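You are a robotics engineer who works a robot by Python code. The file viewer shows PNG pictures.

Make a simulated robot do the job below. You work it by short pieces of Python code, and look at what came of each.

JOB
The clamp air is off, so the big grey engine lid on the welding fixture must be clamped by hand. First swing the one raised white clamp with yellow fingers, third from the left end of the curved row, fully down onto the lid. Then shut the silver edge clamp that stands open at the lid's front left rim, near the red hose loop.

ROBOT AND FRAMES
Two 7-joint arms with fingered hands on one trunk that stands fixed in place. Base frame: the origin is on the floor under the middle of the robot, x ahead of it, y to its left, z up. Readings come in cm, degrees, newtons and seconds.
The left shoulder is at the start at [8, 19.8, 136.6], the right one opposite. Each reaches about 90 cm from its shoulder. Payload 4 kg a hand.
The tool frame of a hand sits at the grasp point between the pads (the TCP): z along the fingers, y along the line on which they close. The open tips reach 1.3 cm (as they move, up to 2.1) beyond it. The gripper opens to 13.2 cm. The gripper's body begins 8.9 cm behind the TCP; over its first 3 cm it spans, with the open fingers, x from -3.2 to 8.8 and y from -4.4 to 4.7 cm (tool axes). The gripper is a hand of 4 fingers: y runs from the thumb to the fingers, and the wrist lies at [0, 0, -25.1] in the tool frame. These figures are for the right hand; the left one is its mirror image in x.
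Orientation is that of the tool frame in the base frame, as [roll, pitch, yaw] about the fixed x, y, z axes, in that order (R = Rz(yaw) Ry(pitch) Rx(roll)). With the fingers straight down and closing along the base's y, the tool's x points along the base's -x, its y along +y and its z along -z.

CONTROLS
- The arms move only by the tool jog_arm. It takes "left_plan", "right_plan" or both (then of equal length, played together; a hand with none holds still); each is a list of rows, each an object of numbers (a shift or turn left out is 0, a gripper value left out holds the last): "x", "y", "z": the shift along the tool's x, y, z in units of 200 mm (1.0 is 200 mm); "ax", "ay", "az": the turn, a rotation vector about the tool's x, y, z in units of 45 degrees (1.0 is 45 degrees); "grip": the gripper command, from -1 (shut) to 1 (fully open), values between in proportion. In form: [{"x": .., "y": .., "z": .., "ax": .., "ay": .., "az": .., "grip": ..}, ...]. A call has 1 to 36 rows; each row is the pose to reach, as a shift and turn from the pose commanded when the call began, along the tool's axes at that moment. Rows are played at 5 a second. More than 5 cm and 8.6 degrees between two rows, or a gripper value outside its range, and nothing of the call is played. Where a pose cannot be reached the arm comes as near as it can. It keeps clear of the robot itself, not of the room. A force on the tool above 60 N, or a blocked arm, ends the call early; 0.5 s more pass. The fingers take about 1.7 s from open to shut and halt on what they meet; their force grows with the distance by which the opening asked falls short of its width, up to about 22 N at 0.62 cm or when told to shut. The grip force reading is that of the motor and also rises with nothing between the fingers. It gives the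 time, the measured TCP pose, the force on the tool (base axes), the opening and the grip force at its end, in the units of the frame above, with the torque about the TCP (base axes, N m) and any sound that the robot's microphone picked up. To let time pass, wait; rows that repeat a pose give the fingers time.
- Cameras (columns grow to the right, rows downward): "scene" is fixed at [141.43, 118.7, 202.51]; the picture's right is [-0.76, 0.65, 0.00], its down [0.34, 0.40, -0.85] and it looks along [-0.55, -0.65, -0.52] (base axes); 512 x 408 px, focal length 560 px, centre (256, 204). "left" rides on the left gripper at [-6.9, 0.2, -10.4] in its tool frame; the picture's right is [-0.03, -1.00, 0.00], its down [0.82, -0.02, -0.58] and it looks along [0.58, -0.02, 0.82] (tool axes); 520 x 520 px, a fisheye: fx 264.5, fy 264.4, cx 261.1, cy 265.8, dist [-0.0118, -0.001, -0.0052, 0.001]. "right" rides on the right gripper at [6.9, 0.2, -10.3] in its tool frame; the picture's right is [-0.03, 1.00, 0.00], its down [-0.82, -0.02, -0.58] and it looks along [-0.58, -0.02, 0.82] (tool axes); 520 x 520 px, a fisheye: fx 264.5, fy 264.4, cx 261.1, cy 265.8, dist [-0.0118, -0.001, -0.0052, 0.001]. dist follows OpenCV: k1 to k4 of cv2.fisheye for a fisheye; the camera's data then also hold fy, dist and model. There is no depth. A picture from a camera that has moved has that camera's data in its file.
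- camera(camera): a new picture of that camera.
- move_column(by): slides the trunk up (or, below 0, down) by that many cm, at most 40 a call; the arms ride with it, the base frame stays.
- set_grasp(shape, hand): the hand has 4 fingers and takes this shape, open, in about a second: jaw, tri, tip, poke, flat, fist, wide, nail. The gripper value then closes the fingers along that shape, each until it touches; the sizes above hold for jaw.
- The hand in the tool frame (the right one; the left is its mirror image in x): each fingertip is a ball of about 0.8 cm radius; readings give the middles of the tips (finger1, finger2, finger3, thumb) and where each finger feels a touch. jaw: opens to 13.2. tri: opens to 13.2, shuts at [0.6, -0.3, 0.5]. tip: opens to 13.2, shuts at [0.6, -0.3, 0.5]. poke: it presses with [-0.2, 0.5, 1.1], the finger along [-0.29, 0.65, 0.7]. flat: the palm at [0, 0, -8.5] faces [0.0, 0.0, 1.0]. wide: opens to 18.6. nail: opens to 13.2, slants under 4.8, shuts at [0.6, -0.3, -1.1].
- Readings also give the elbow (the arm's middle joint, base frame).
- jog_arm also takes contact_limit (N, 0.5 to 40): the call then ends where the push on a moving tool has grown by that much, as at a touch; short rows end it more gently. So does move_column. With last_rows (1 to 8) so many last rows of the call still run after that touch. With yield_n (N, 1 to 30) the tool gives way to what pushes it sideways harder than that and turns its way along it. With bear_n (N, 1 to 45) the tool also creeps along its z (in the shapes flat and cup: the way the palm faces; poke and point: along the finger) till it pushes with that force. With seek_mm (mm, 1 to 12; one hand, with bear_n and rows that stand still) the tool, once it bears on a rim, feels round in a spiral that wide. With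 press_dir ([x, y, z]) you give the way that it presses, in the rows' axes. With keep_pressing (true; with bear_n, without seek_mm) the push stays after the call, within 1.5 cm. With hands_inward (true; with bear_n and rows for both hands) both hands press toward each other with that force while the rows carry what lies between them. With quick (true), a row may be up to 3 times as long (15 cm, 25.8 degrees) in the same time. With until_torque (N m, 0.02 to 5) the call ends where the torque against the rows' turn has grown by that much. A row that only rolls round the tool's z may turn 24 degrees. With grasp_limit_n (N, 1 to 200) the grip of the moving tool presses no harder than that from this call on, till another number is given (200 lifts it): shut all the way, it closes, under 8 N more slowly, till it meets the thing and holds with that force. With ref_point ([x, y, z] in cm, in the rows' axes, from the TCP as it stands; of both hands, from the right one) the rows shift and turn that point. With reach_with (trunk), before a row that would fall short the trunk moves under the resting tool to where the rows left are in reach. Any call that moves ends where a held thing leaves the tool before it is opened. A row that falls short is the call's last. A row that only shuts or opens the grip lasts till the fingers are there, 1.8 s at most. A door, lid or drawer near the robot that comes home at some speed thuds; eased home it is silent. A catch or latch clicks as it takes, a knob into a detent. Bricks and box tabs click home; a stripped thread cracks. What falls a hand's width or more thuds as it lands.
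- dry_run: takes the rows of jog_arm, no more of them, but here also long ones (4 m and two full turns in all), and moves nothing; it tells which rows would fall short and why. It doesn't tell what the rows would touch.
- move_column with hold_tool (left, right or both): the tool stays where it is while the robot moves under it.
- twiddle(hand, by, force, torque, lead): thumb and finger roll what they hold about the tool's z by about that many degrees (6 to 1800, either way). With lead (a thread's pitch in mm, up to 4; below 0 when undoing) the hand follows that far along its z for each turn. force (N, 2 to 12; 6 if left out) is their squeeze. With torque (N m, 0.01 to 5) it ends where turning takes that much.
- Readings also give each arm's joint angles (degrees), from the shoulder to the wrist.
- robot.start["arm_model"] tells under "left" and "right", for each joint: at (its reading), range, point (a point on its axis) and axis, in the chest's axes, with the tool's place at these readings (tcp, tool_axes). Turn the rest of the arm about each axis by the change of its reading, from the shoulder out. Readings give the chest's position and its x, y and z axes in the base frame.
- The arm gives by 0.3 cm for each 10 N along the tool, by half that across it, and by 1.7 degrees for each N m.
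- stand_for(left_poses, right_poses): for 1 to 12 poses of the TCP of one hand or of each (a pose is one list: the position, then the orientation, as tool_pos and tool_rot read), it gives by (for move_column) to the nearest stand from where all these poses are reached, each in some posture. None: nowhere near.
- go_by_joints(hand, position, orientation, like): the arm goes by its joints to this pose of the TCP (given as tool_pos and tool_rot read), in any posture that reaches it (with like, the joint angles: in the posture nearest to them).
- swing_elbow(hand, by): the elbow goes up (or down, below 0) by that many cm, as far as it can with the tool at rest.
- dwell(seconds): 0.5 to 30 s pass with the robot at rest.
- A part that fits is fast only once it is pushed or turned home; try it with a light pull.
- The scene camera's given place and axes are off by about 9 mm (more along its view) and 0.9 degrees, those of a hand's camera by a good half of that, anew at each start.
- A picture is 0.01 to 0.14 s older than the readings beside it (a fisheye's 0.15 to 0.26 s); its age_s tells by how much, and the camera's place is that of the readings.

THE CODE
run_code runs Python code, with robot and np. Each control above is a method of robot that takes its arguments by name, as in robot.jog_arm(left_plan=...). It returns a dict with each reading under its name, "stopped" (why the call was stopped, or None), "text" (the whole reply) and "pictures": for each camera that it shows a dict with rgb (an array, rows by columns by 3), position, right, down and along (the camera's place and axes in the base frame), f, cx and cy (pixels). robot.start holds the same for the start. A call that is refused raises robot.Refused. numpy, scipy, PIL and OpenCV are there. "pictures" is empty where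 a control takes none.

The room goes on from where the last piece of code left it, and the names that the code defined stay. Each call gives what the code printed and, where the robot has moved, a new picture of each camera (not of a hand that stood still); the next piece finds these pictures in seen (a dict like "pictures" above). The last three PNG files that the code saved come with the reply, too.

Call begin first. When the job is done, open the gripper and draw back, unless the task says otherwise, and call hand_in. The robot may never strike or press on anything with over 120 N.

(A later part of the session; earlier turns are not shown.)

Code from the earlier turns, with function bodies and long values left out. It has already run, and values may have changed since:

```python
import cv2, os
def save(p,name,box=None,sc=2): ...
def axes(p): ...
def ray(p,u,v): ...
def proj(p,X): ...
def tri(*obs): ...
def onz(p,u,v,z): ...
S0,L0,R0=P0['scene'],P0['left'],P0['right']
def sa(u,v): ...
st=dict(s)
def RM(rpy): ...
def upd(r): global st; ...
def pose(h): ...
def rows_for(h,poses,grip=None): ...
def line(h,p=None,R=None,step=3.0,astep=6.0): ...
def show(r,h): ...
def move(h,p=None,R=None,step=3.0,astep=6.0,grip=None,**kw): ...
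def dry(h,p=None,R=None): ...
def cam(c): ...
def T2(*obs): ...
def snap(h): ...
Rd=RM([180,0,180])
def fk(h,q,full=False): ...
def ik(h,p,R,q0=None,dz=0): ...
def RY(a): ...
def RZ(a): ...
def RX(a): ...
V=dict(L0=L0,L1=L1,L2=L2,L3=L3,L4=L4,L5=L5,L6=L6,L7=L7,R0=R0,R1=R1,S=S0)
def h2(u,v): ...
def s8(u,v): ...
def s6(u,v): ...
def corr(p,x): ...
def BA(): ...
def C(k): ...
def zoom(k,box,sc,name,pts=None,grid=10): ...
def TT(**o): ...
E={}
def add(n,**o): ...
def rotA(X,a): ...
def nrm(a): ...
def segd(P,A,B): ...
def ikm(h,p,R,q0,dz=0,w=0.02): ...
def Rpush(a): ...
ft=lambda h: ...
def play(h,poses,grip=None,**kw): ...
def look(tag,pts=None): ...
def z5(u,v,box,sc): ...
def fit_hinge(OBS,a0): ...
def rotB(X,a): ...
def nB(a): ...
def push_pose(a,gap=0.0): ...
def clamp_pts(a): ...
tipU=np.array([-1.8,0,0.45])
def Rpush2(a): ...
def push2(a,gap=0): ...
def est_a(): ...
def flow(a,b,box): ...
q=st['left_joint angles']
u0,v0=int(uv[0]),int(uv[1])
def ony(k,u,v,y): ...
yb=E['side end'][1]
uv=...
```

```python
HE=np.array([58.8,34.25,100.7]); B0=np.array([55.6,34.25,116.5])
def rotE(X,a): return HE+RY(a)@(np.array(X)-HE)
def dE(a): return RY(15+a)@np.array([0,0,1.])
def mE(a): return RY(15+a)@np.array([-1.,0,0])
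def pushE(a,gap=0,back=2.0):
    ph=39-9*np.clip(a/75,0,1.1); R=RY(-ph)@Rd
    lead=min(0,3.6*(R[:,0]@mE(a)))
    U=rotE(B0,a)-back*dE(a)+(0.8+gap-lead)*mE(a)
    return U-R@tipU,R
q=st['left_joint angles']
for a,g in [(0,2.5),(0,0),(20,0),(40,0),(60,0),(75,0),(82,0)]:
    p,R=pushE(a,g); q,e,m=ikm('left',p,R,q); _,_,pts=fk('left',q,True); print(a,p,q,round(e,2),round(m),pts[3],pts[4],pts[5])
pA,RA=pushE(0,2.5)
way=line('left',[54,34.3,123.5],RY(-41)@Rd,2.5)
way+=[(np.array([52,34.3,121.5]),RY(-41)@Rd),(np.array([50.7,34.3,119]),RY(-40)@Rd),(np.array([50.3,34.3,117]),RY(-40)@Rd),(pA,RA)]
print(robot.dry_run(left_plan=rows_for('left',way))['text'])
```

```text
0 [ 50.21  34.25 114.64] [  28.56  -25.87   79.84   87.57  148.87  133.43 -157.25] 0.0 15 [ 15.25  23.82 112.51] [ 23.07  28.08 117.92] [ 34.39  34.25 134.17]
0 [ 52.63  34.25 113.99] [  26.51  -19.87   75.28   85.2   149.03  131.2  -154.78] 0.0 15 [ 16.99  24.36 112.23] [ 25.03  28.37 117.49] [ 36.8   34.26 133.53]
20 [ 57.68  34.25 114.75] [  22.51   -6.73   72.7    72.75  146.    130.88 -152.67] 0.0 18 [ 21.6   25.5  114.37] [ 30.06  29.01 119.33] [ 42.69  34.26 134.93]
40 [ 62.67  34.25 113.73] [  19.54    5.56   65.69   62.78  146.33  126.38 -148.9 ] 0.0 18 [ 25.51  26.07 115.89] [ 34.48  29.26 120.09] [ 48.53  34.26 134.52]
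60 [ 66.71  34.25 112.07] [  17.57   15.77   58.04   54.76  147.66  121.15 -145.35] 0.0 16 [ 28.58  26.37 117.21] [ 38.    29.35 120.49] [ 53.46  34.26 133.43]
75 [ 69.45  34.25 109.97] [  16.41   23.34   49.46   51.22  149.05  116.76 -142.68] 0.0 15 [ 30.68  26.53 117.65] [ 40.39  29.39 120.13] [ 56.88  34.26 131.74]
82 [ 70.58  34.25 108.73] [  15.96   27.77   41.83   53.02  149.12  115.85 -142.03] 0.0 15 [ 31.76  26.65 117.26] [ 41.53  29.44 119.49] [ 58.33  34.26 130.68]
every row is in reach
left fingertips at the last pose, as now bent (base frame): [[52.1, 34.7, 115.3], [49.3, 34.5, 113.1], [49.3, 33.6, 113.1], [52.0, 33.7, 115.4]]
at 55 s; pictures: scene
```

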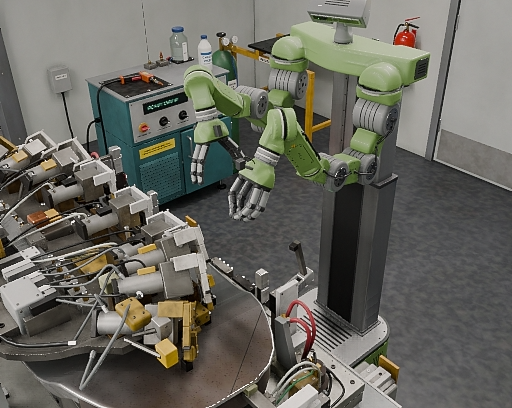

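```python
r=move('left',[54,34.3,123.5],RY(-41)@Rd,step=2.5)
r=play('left',way[-4:],contact_limit=6)
look('h')
def edge_pts(a):
    d={k:rotE(E[k],a) for k in('back r','back l','seam r','side end','blk front r','blk back r')}
    d.update({f't{i}':x for i,x in enumerate(ft('left'))}); d['H']=HE-[0,1.2,0]; return d
def views_edge(t,a):
    pts=edge_pts(a)
    zoom('L'+t,(160,130,380,400),4,'a.png',pts,20); zoom('R'+t,(190,190,370,340),6,'b.png',pts,10); zoom('S'+t,(220,200,350,350),7,'c.png',pts,10)
views_edge('h',0)
```

```text
left t 57.3 stop None pos [54.09, 34.25, 123.25] rot [180.0, 41.0, -180.0] F [0.3, -0.8, -0.3] T [0.03, -0.01, 0.02] open 0.01 elbow [20.88, 25.96, 117.27] J [26.1, -9.7, 85.1, 75.2, 140.3, 145.1, -161.3]
left t 61.7 stop None pos [50.14, 34.11, 114.79] rot [-179.7, 38.9, -179.8] F [-0.2, 0.4, 0.1] T [0.01, -0.04, 0.01] open 0.01 elbow [15.81, 23.97, 111.69] J [28.6, -23.0, 76.0, 91.4, 145.8, 138.5, -159.7]
left t 62.7 stop None pos [50.11, 34.11, 114.8] rot [-179.7, 39.0, -179.8] F [-0.6, 0.7, 0.1] T [0.01, 0.01, -0.02] open 0.01 elbow [15.81, 23.97, 111.69] J [28.7, -23.0, 76.1, 91.4, 145.8, 138.5, -159.8]
at 63 s; pictures: scene, left, a.png, b.png, c.png
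```

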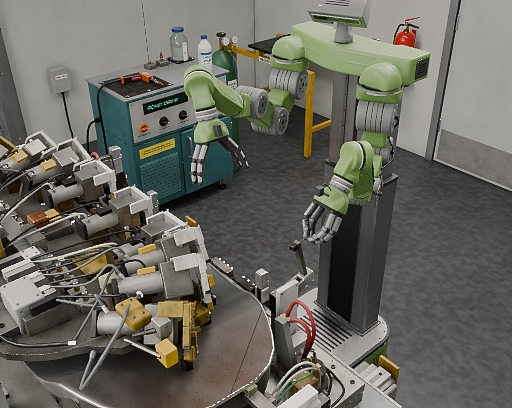

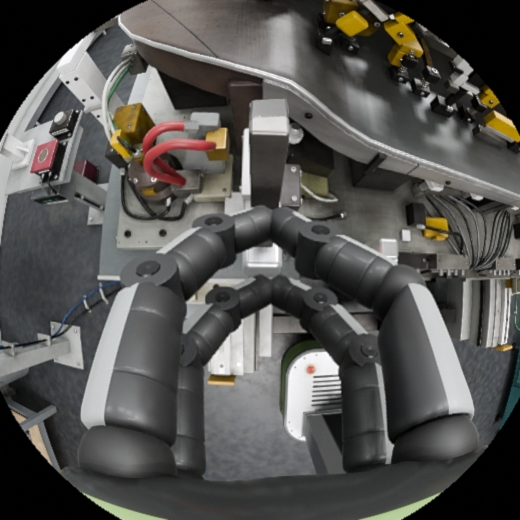

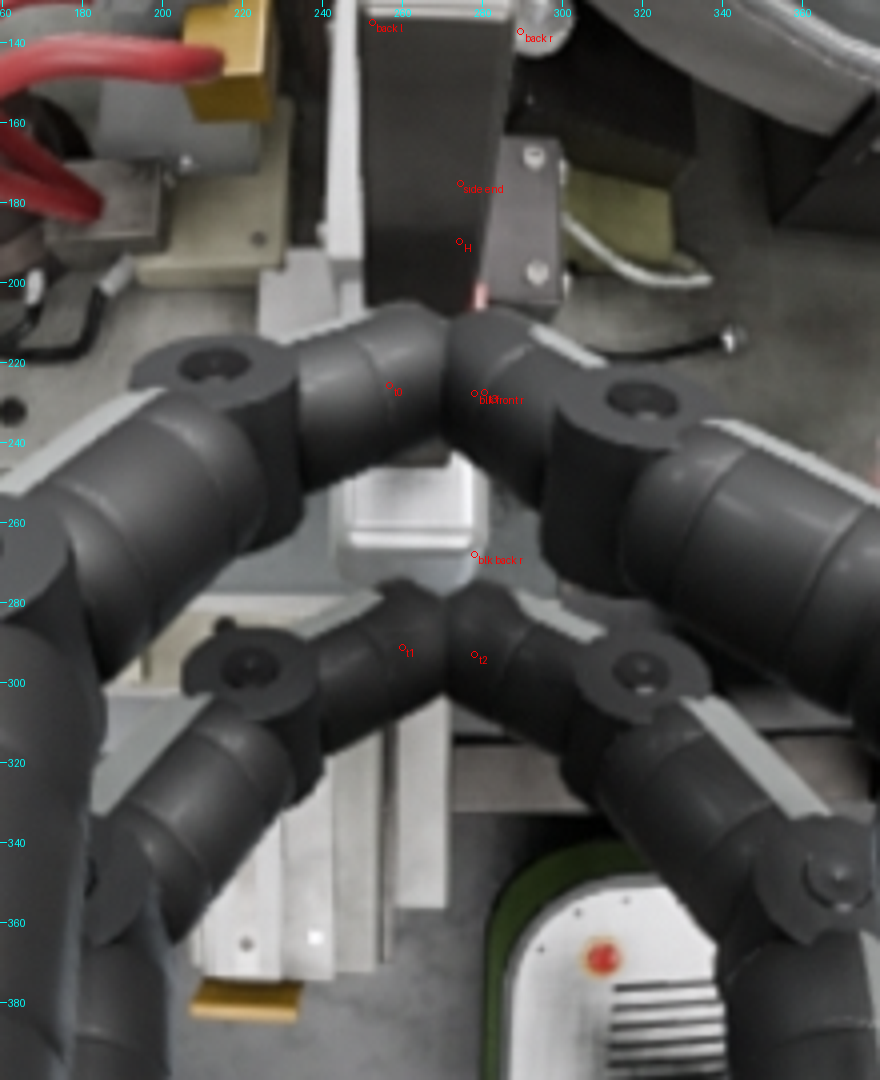

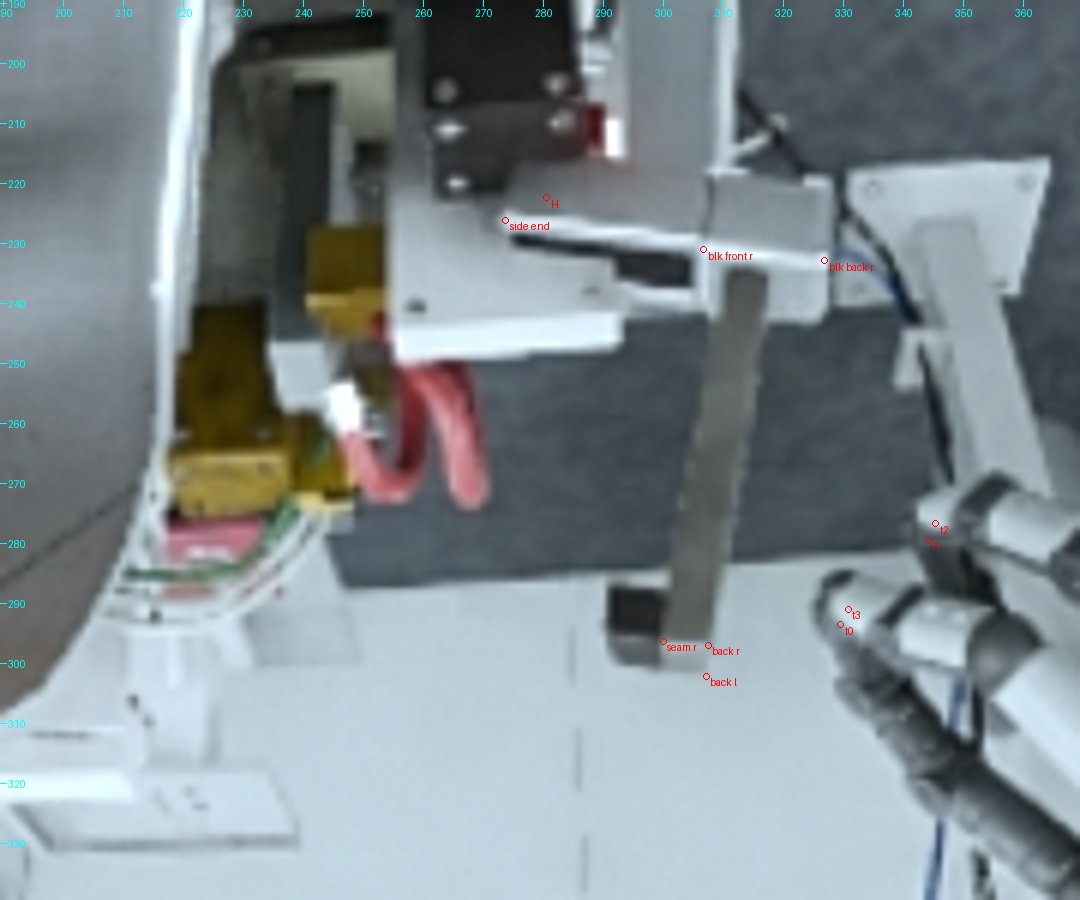

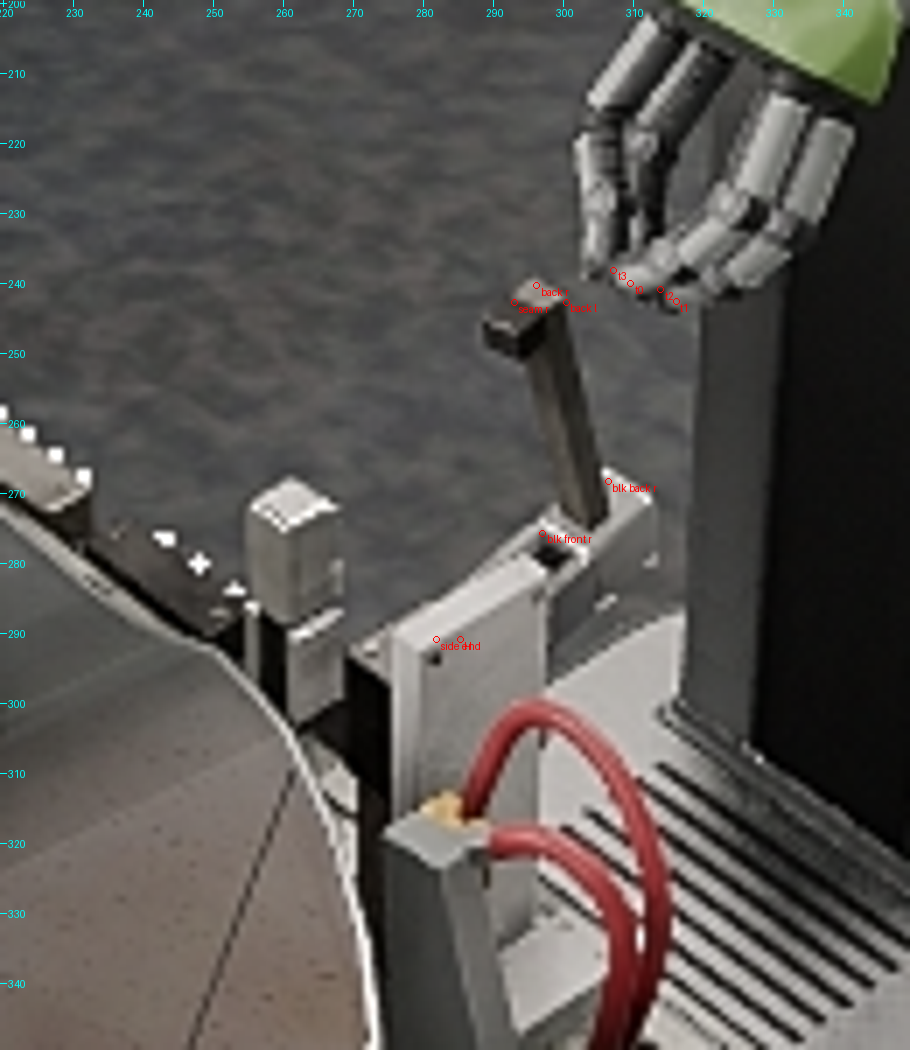

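```python
poses=[pushE(0,g) for g in (1.8,1.2,0.7,0.3,0)]+[pushE(a) for a in np.arange(2.5,25.1,2.5)]
r=play('left',poses,contact_limit=12)
look('i'); print(st['left_mean force'])
views_edge('i',25)
```

```text
left t 66.9 stop None pos [58.94, 34.32, 114.69] rot [-179.9, 36.4, -179.9] F [-3.5, -0.2, 3.2] T [-0.03, -0.07, -0.01] open 0.01 elbow [22.85, 25.6, 113.96] J [22.0, -2.9, 69.0, 73.5, 144.7, 132.2, -153.0]
left t 67.9 stop None pos [58.92, 34.34, 114.67] rot [-180.0, 35.9, -179.9] F [-2.3, -0.6, 4.0] T [0.0, -0.11, -0.04] open 0.01 elbow [22.93, 25.65, 114.29] J [21.9, -2.7, 69.3, 72.8, 144.2, 132.8, -153.4]
[-2.31, -0.57, 2.77]
at 68 s; pictures: scene, left, a.png, b.png, c.png
```

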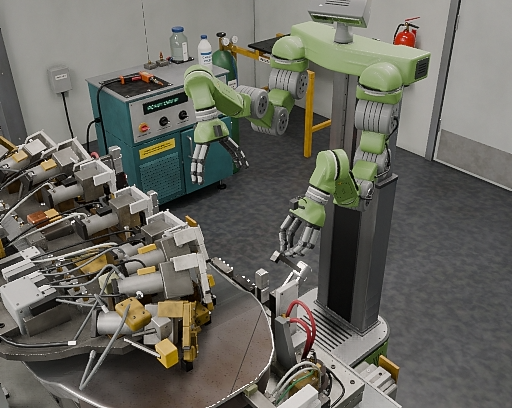

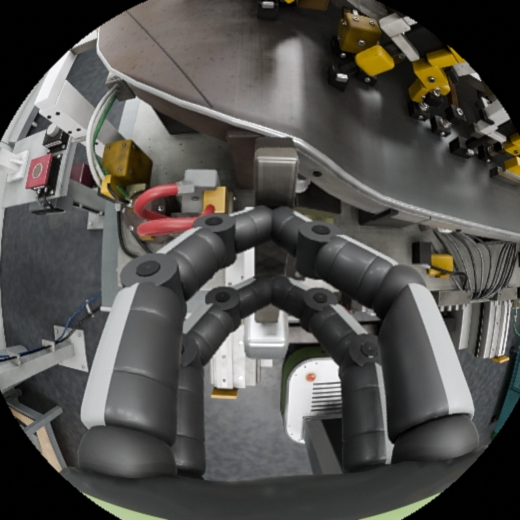

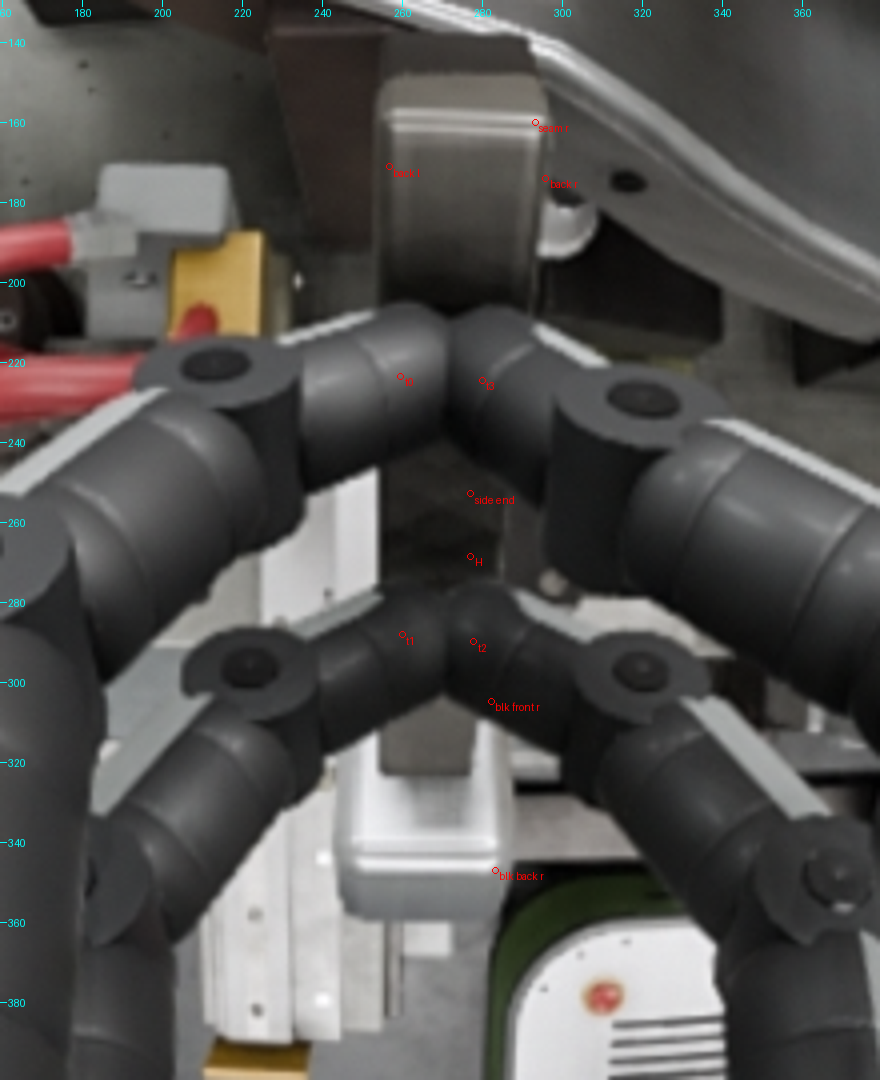

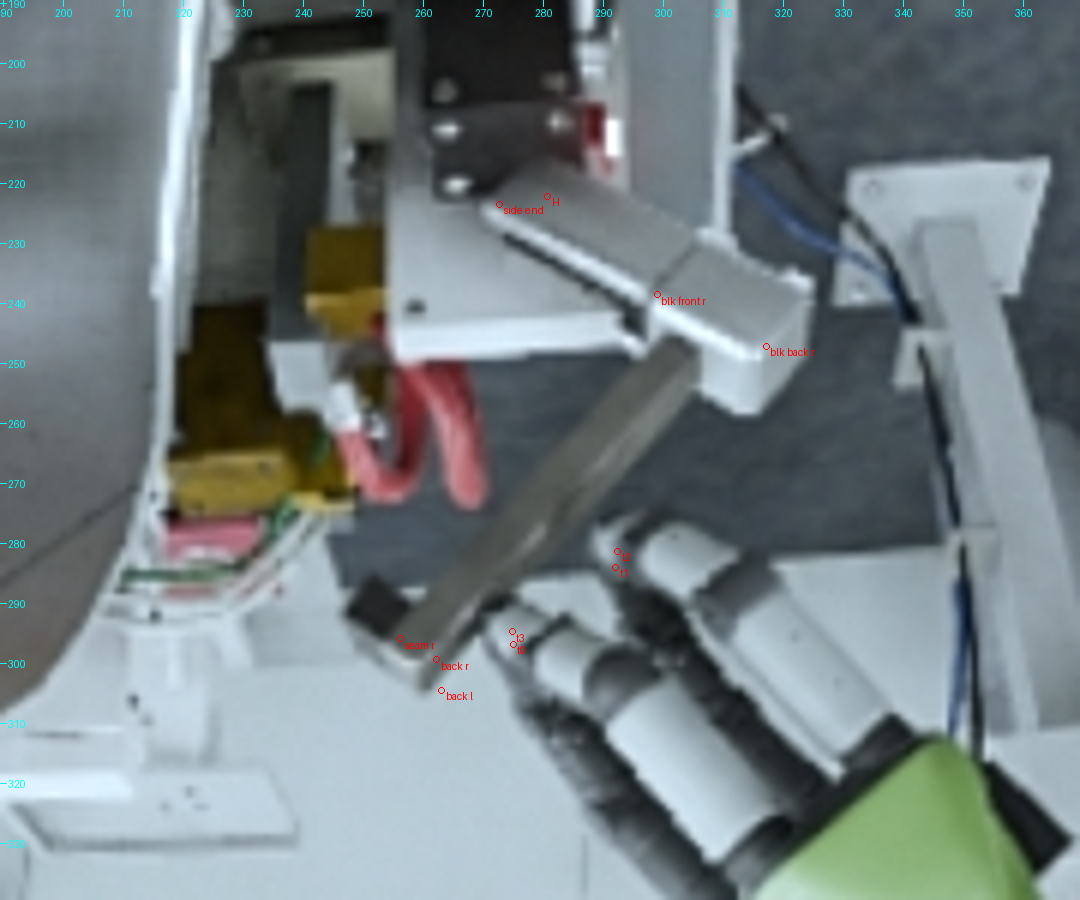

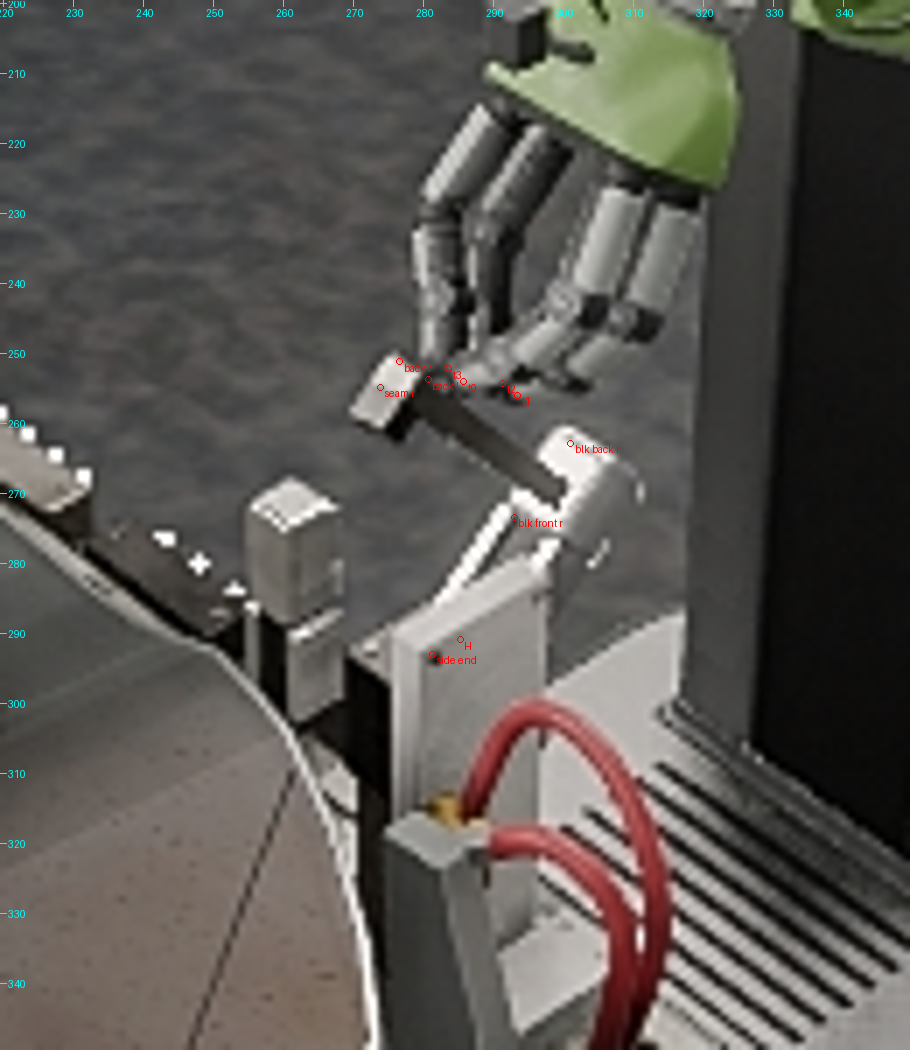

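```python
HE=np.array([59.5,34.25,100.1])
print(pushE(25)[0],pose('left')[0])
r=play('left',[pushE(a) for a in np.arange(26,58.1,2)],contact_limit=12)
look('j'); print(st['left_mean force'])
views_edge('j',58)
```

```text
[ 59.28  34.25 114.9 ] [ 58.92  34.34 114.67]
left t 71.9 stop None pos [67.13, 34.03, 112.7] rot [179.9, 32.2, 179.7] F [-0.4, 1.4, 5.1] T [0.05, 0.11, -0.03] open 0.01 elbow [29.21, 26.5, 117.41] J [17.4, 17.2, 56.3, 56.9, 146.8, 123.0, -146.2]
left t 72.9 stop None pos [67.13, 34.03, 112.69] rot [179.8, 32.3, 179.7] F [-0.8, 1.3, 3.9] T [-0.02, 0.09, 0.01] open 0.01 elbow [29.17, 26.27, 116.96] J [17.4, 17.1, 56.3, 57.1, 146.8, 122.9, -146.2]
[-0.69, 1.48, 4.68]
at 73 s; pictures: scene, left, a.png, b.png, c.png
```

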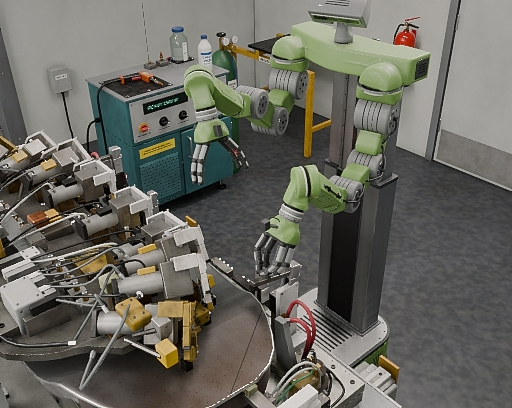

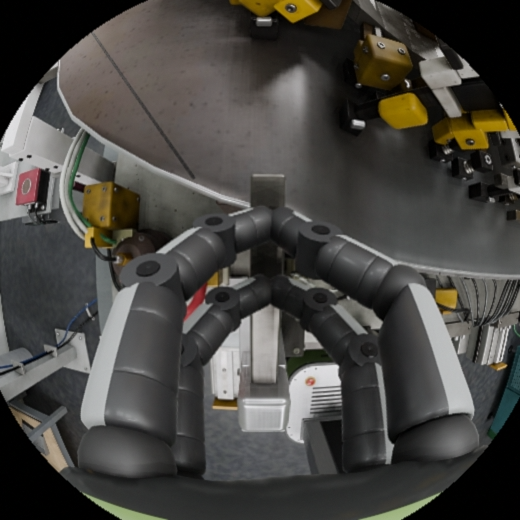

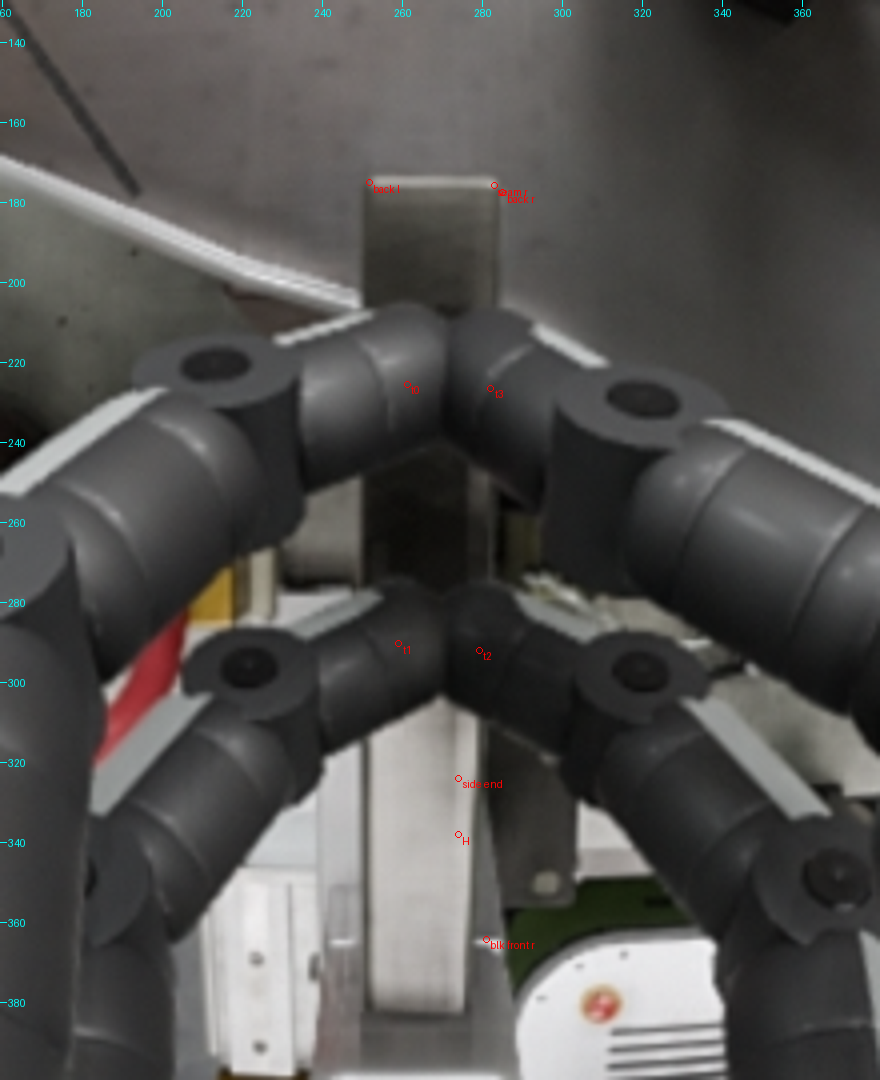

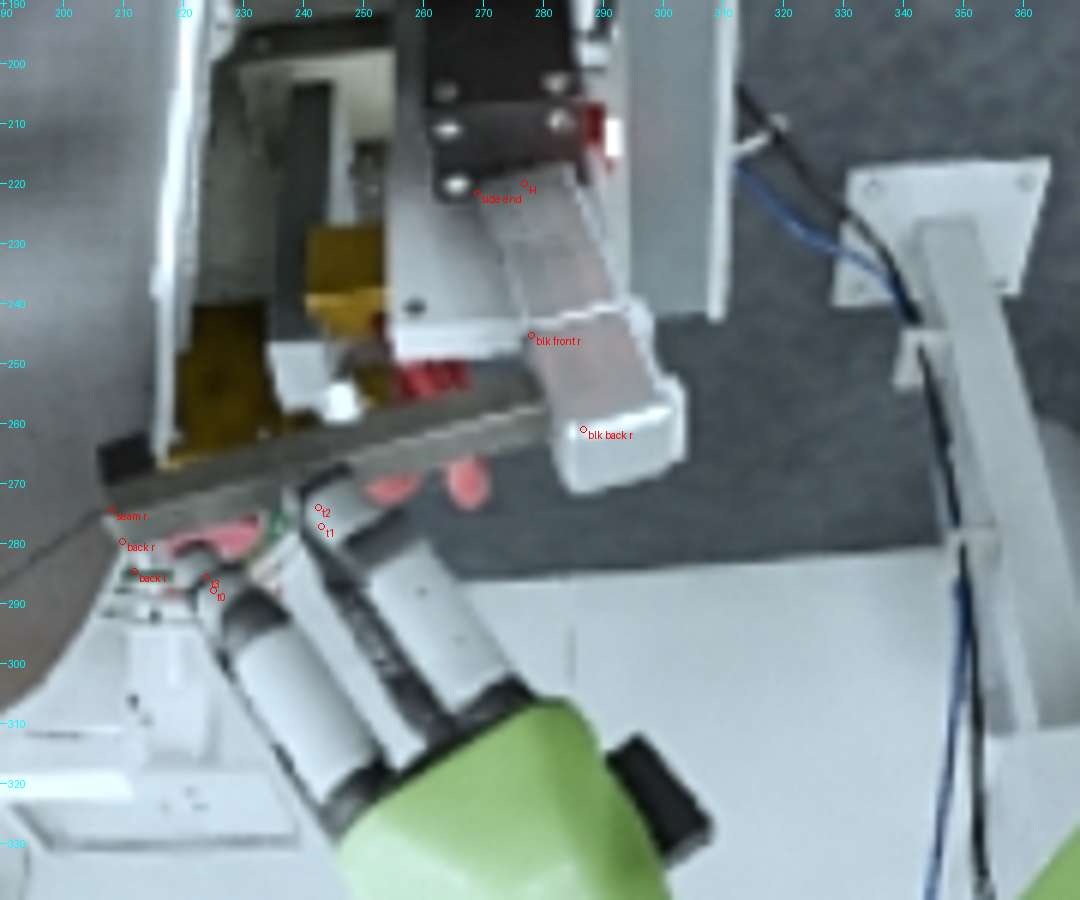

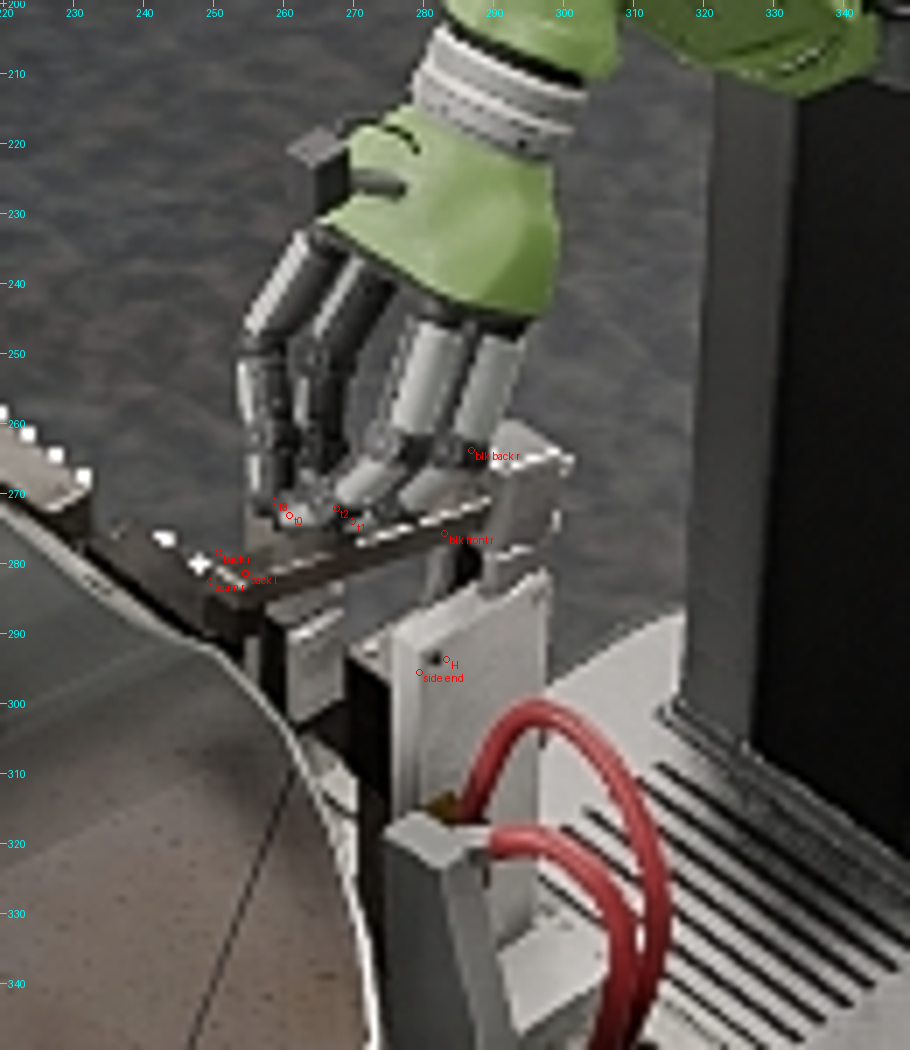

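```python
r=play('left',[pushE(a) for a in np.arange(59,80.1,0.75)],contact_limit=12)
look('k'); print(st['left_mean force'])
aa=np.arange(50,90,.1); a=aa[np.argmin([np.linalg.norm(pushE(x)[0]-pose('left')[0]) for x in aa])]; print(a)
views_edge('k',a)
```

```text
left t 77.9 stop stopped in row 23 (left hand): the force on the tool changed by as much as was asked; the commanded pose now lies on the row's line, as far along as the tool got pos [70.66, 34.56, 110.97] rot [-179.6, 29.8, -179.7] F [0.1, 0.2, 2.0] T [-0.02, 0.02, -0.01] open 0.01 elbow [31.51, 26.82, 118.51] J [16.5, 26.3, 48.8, 49.7, 148.7, 117.7, -142.9]
   ['heard: click', "stopped in row 23 (left hand): the force on the tool changed by as much as was asked; the commanded pose now lies on the row's line, as far along as the tool got"]
left t 79.0 stop None pos [70.56, 34.46, 111.11] rot [-179.6, 30.0, -179.5] F [0.9, -1.0, 2.2] T [-0.02, 0.02, 0.03] open 0.01 elbow [31.61, 26.68, 118.71] J [16.5, 26.2, 48.8, 49.9, 148.9, 117.6, -142.8]
[-0.16, -0.67, 3.15]
72.70000000000033
at 79 s; pictures: scene, left, a.png, b.png, c.png
```

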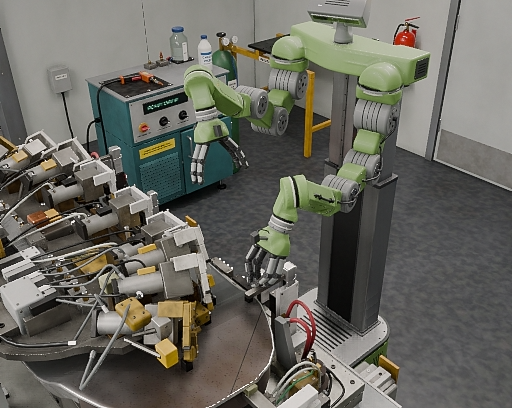

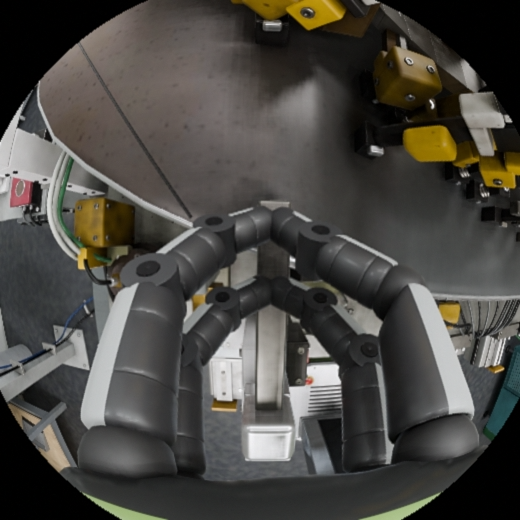

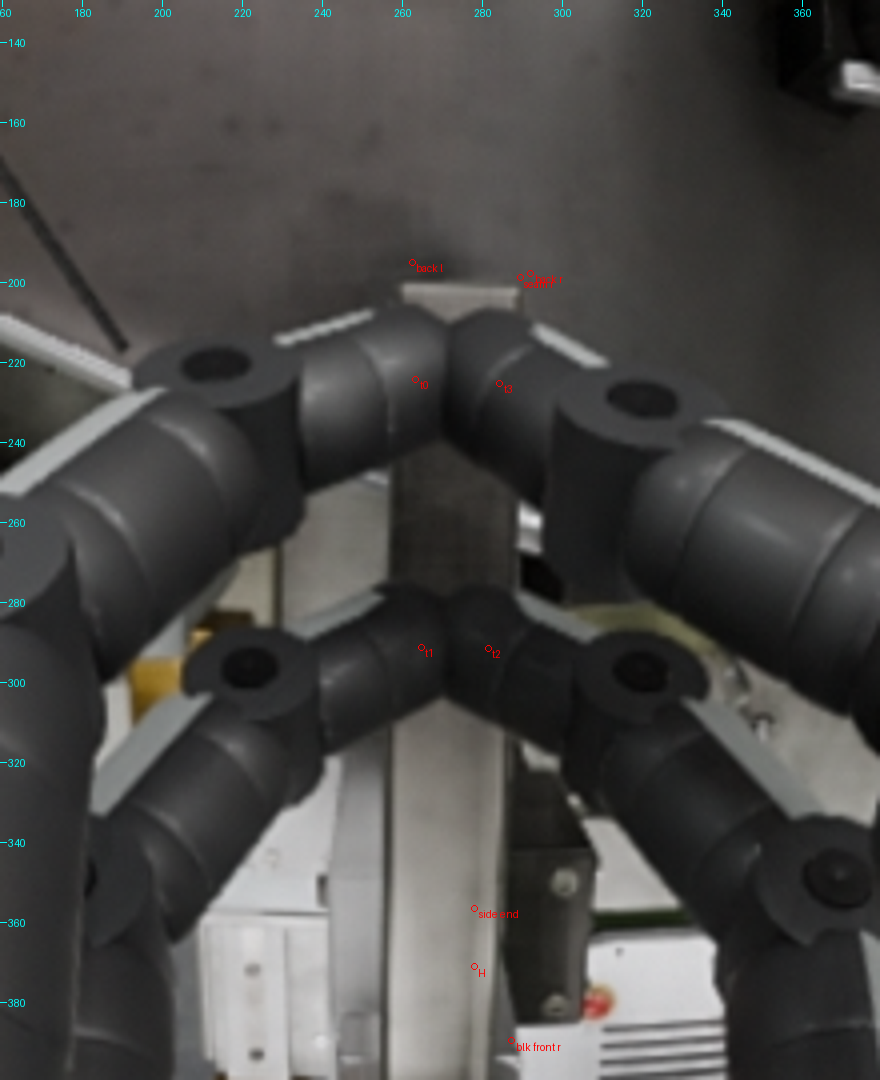

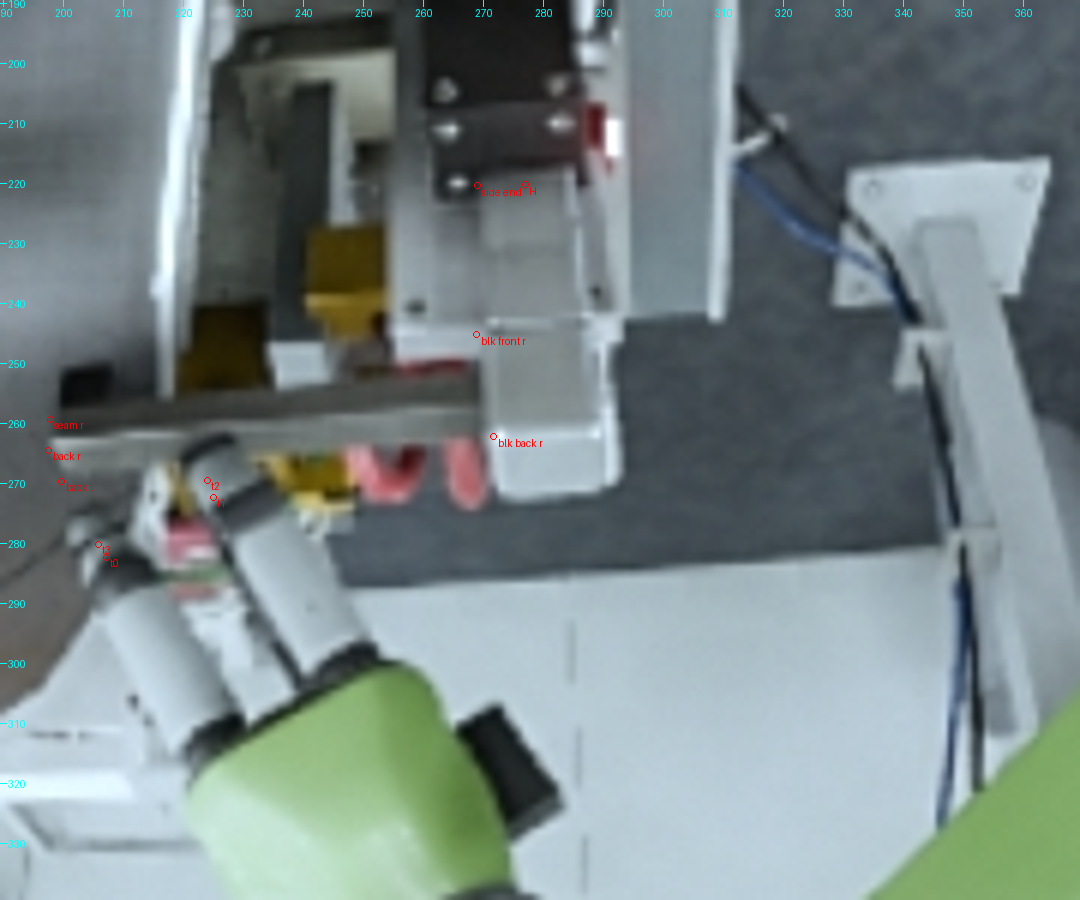

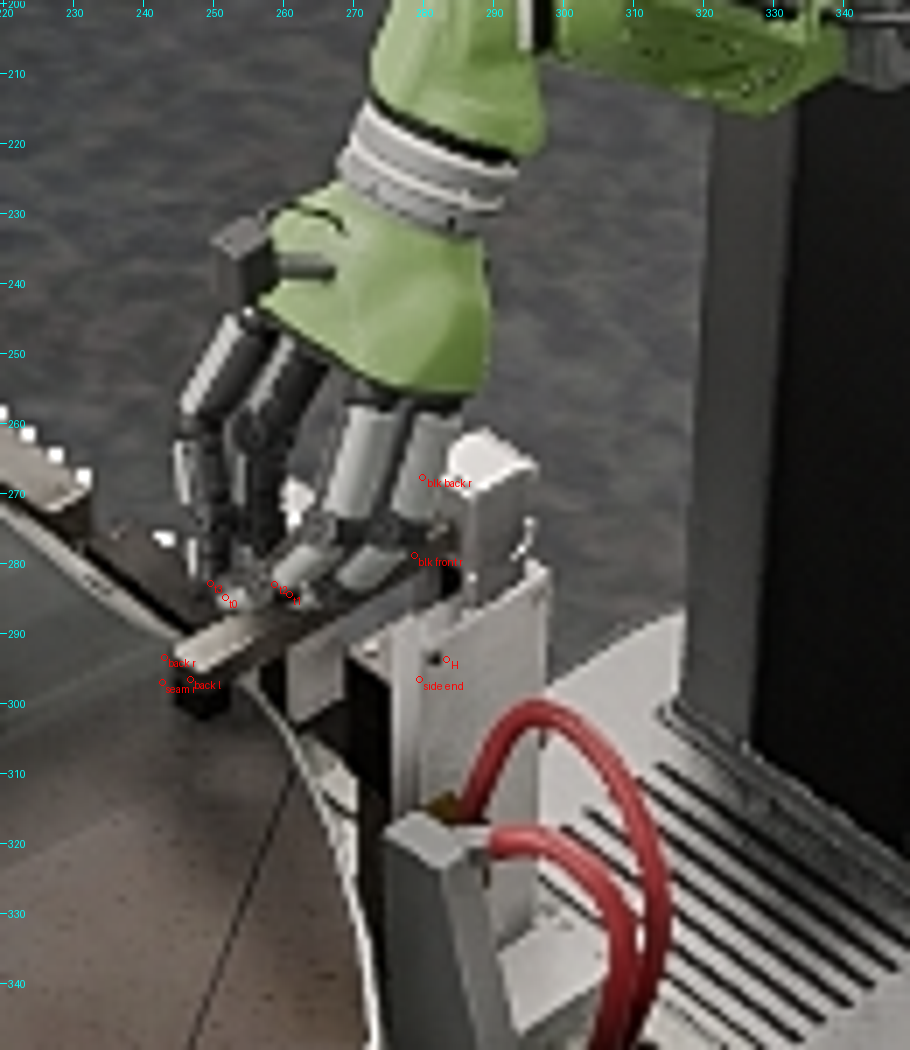

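```python
p,R=pose('left')
r=play('left',[(p+np.array([0.1,0,-1])*d,R) for d in np.arange(.1,1.01,.1)],contact_limit=14)
V['Rl']=snap('right'); print(st['left_mean force'],pose('left')[0])
p,R=pose('left')
r=play('left',[(p+np.array([-0.1,0,1])*d,R) for d in (0.5,1,2,4,6,8,10,12)])
look('m')
for k in ('Rl','Rm'): print(k,'bar',flow('Rk',k,(195,246,214,266)),'block',flow('Rk',k,(268,238,296,276)),'static',flow('Rk',k,(236,195,290,215)))
zoom('Rm',(190,190,370,340),6,'b.png',None,10); zoom('Sm',(140,200,350,350),5,'c.png',None,10)
```

```text
left t 81.1 stop None pos [70.57, 34.42, 111.09] rot [-180.0, 30.3, -179.8] F [-2.1, 1.2, 16.7] T [0.0, 0.29, 0.0] open 0.01 elbow [31.41, 26.83, 118.55] J [16.3, 26.4, 48.2, 49.8, 149.1, 116.7, -142.4]
[-2.23, 1.42, 16.73] [ 70.57  34.42 111.09]
left t 83.6 stop None pos [69.47, 34.42, 121.96] rot [-179.6, 30.0, -179.6] F [-0.1, 0.3, 0.1] T [0.03, -0.01, 0.0] open 0.01 elbow [32.87, 27.38, 125.39] J [16.9, 34.9, 57.5, 42.1, 139.7, 133.1, -151.1]
left t 84.6 stop None pos [69.44, 34.54, 121.79] rot [-179.6, 30.0, -179.6] F [0.6, 0.0, 0.7] T [0.0, 0.0, 0.03] open 0.01 elbow [32.87, 27.38, 125.39] J [16.9, 35.0, 57.3, 42.1, 139.8, 133.0, -151.0]
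Rl bar [-0.53 -0.08] block [-0.83 -0.06] static [-0.55  0.2 ]
Rm bar [0.   0.01] block [0.18 0.01] static [0.12 0.01]
at 85 s; pictures: scene, left, b.png, c.png
```

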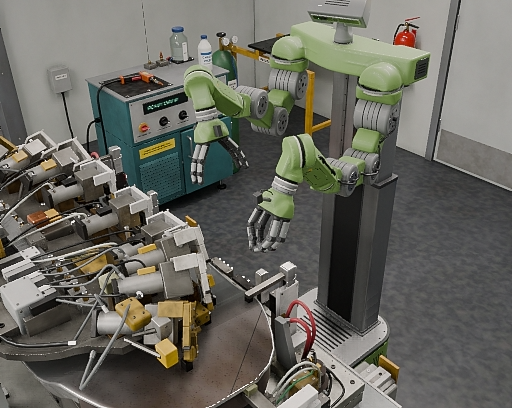

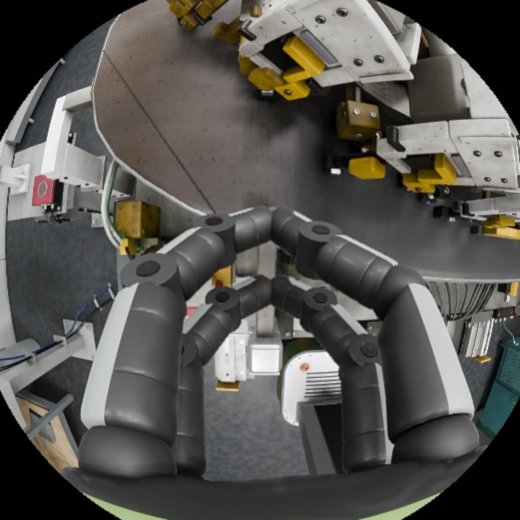

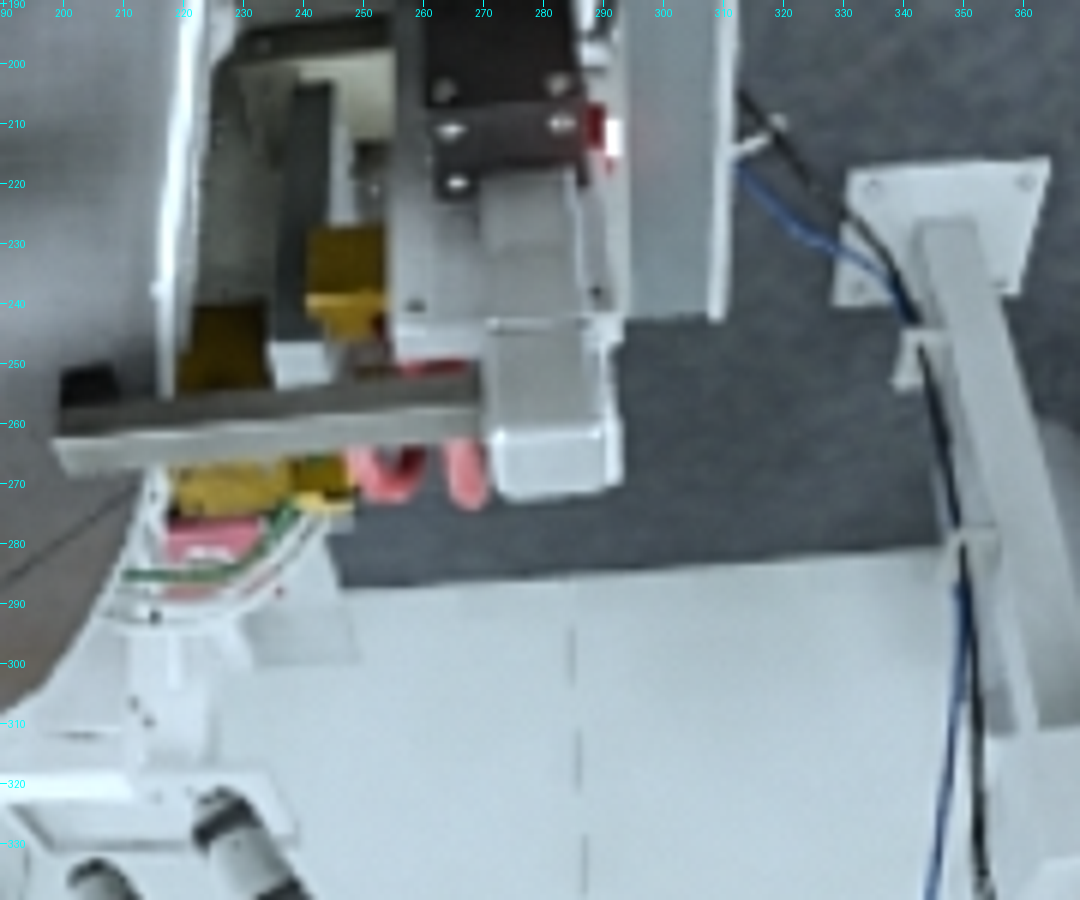

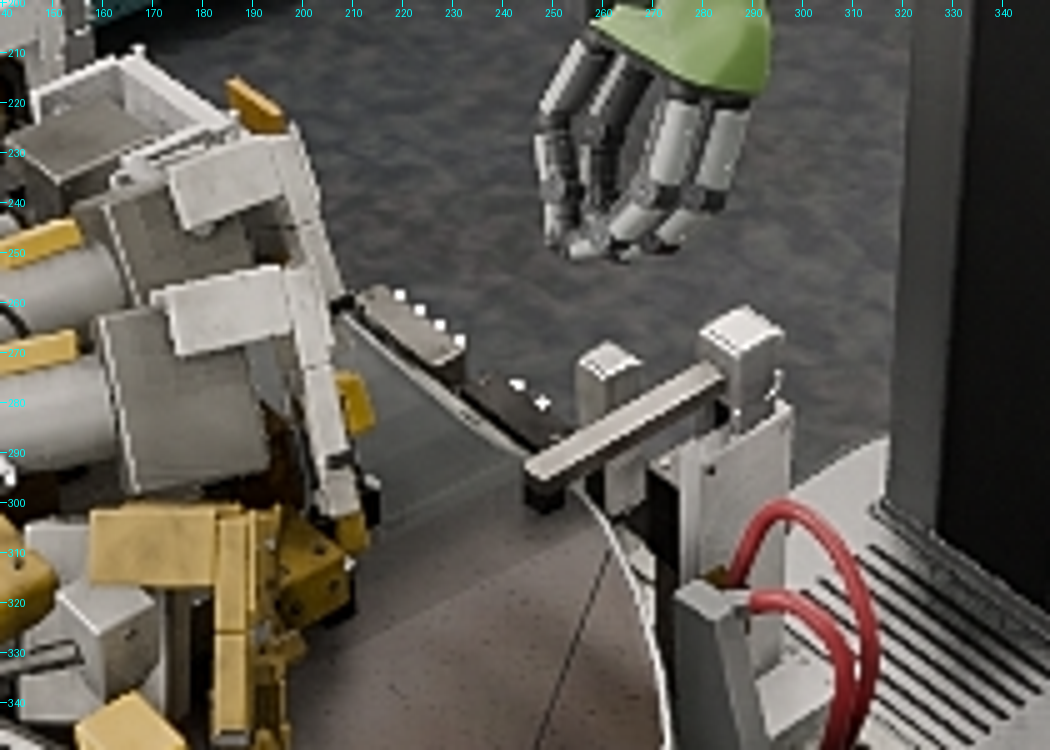

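```python
r=move('left',[66,30,134],RY(-40)@Rd,step=2.5)
r=upd(robot.jog_arm(left_plan=[dict(grip=1)])); show(r,'left')
r=move('right',[62,2,134],RZ(60)@RY(-18)@Rd)
upd(robot.dwell(seconds=3))
look('n')
print('white clamp shift since backing off',flow('Sf','Sn',(170,222,212,262)),'edge clamp shift',flow('Sm','Sn',(240,260,300,305)))
save(V['Ln'],'a.png')
A=S0['rgb'].astype(float); B=V['Sn']['rgb'].astype(float)
D=np.clip(cv2.GaussianBlur(np.abs(A-B),(3,3),0)*4,0,255)
save(np.hstack([B,D]).astype(np.uint8),'b.png',None,1.6)
```

```text
left t 86.2 stop None pos [66.0, 30.04, 134.26] rot [-180.0, 40.0, -180.0] F [-0.3, -0.4, 0.5] T [0.01, 0.0, -0.01] open 0.01 elbow [31.8, 25.67, 128.59] J [13.8, 33.7, 72.7, 44.1, 132.5, 144.0, -154.2]
left t 87.5 stop None pos [66.03, 30.09, 134.23] rot [-180.0, 40.0, -180.0] F [1.2, -0.2, -0.1] T [0.02, -0.04, 0.0] open 13.15 elbow [31.8, 25.67, 128.59] J [13.8, 33.7, 72.7, 44.1, 132.5, 144.0, -154.3]
right t 89.1 stop None pos [61.78, 1.95, 134.01] rot [-180.0, 18.2, -119.8] F [-0.1, 0.9, 0.3] T [-0.03, 0.01, -0.02] open 13.21 elbow [33.27, -11.86, 140.12] J [-16.7, 65.1, 61.2, 6.1, 120.2, 163.5, -19.1]
left t 93.1 stop None pos [66.04, 30.08, 134.22] rot [-180.0, 40.0, -180.0] F [-0.7, 0.2, 0.0] T [0.02, 0.02, -0.01] open 13.15 elbow [31.8, 25.67, 128.59] J [13.8, 33.7, 72.7, 44.1, 132.5, 144.0, -154.3]
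white clamp shift since backing off [-0.09  0.01] edge clamp shift [ 0.04 -0.02]
at 93 s; pictures: scene, right, left, a.png, b.png
```

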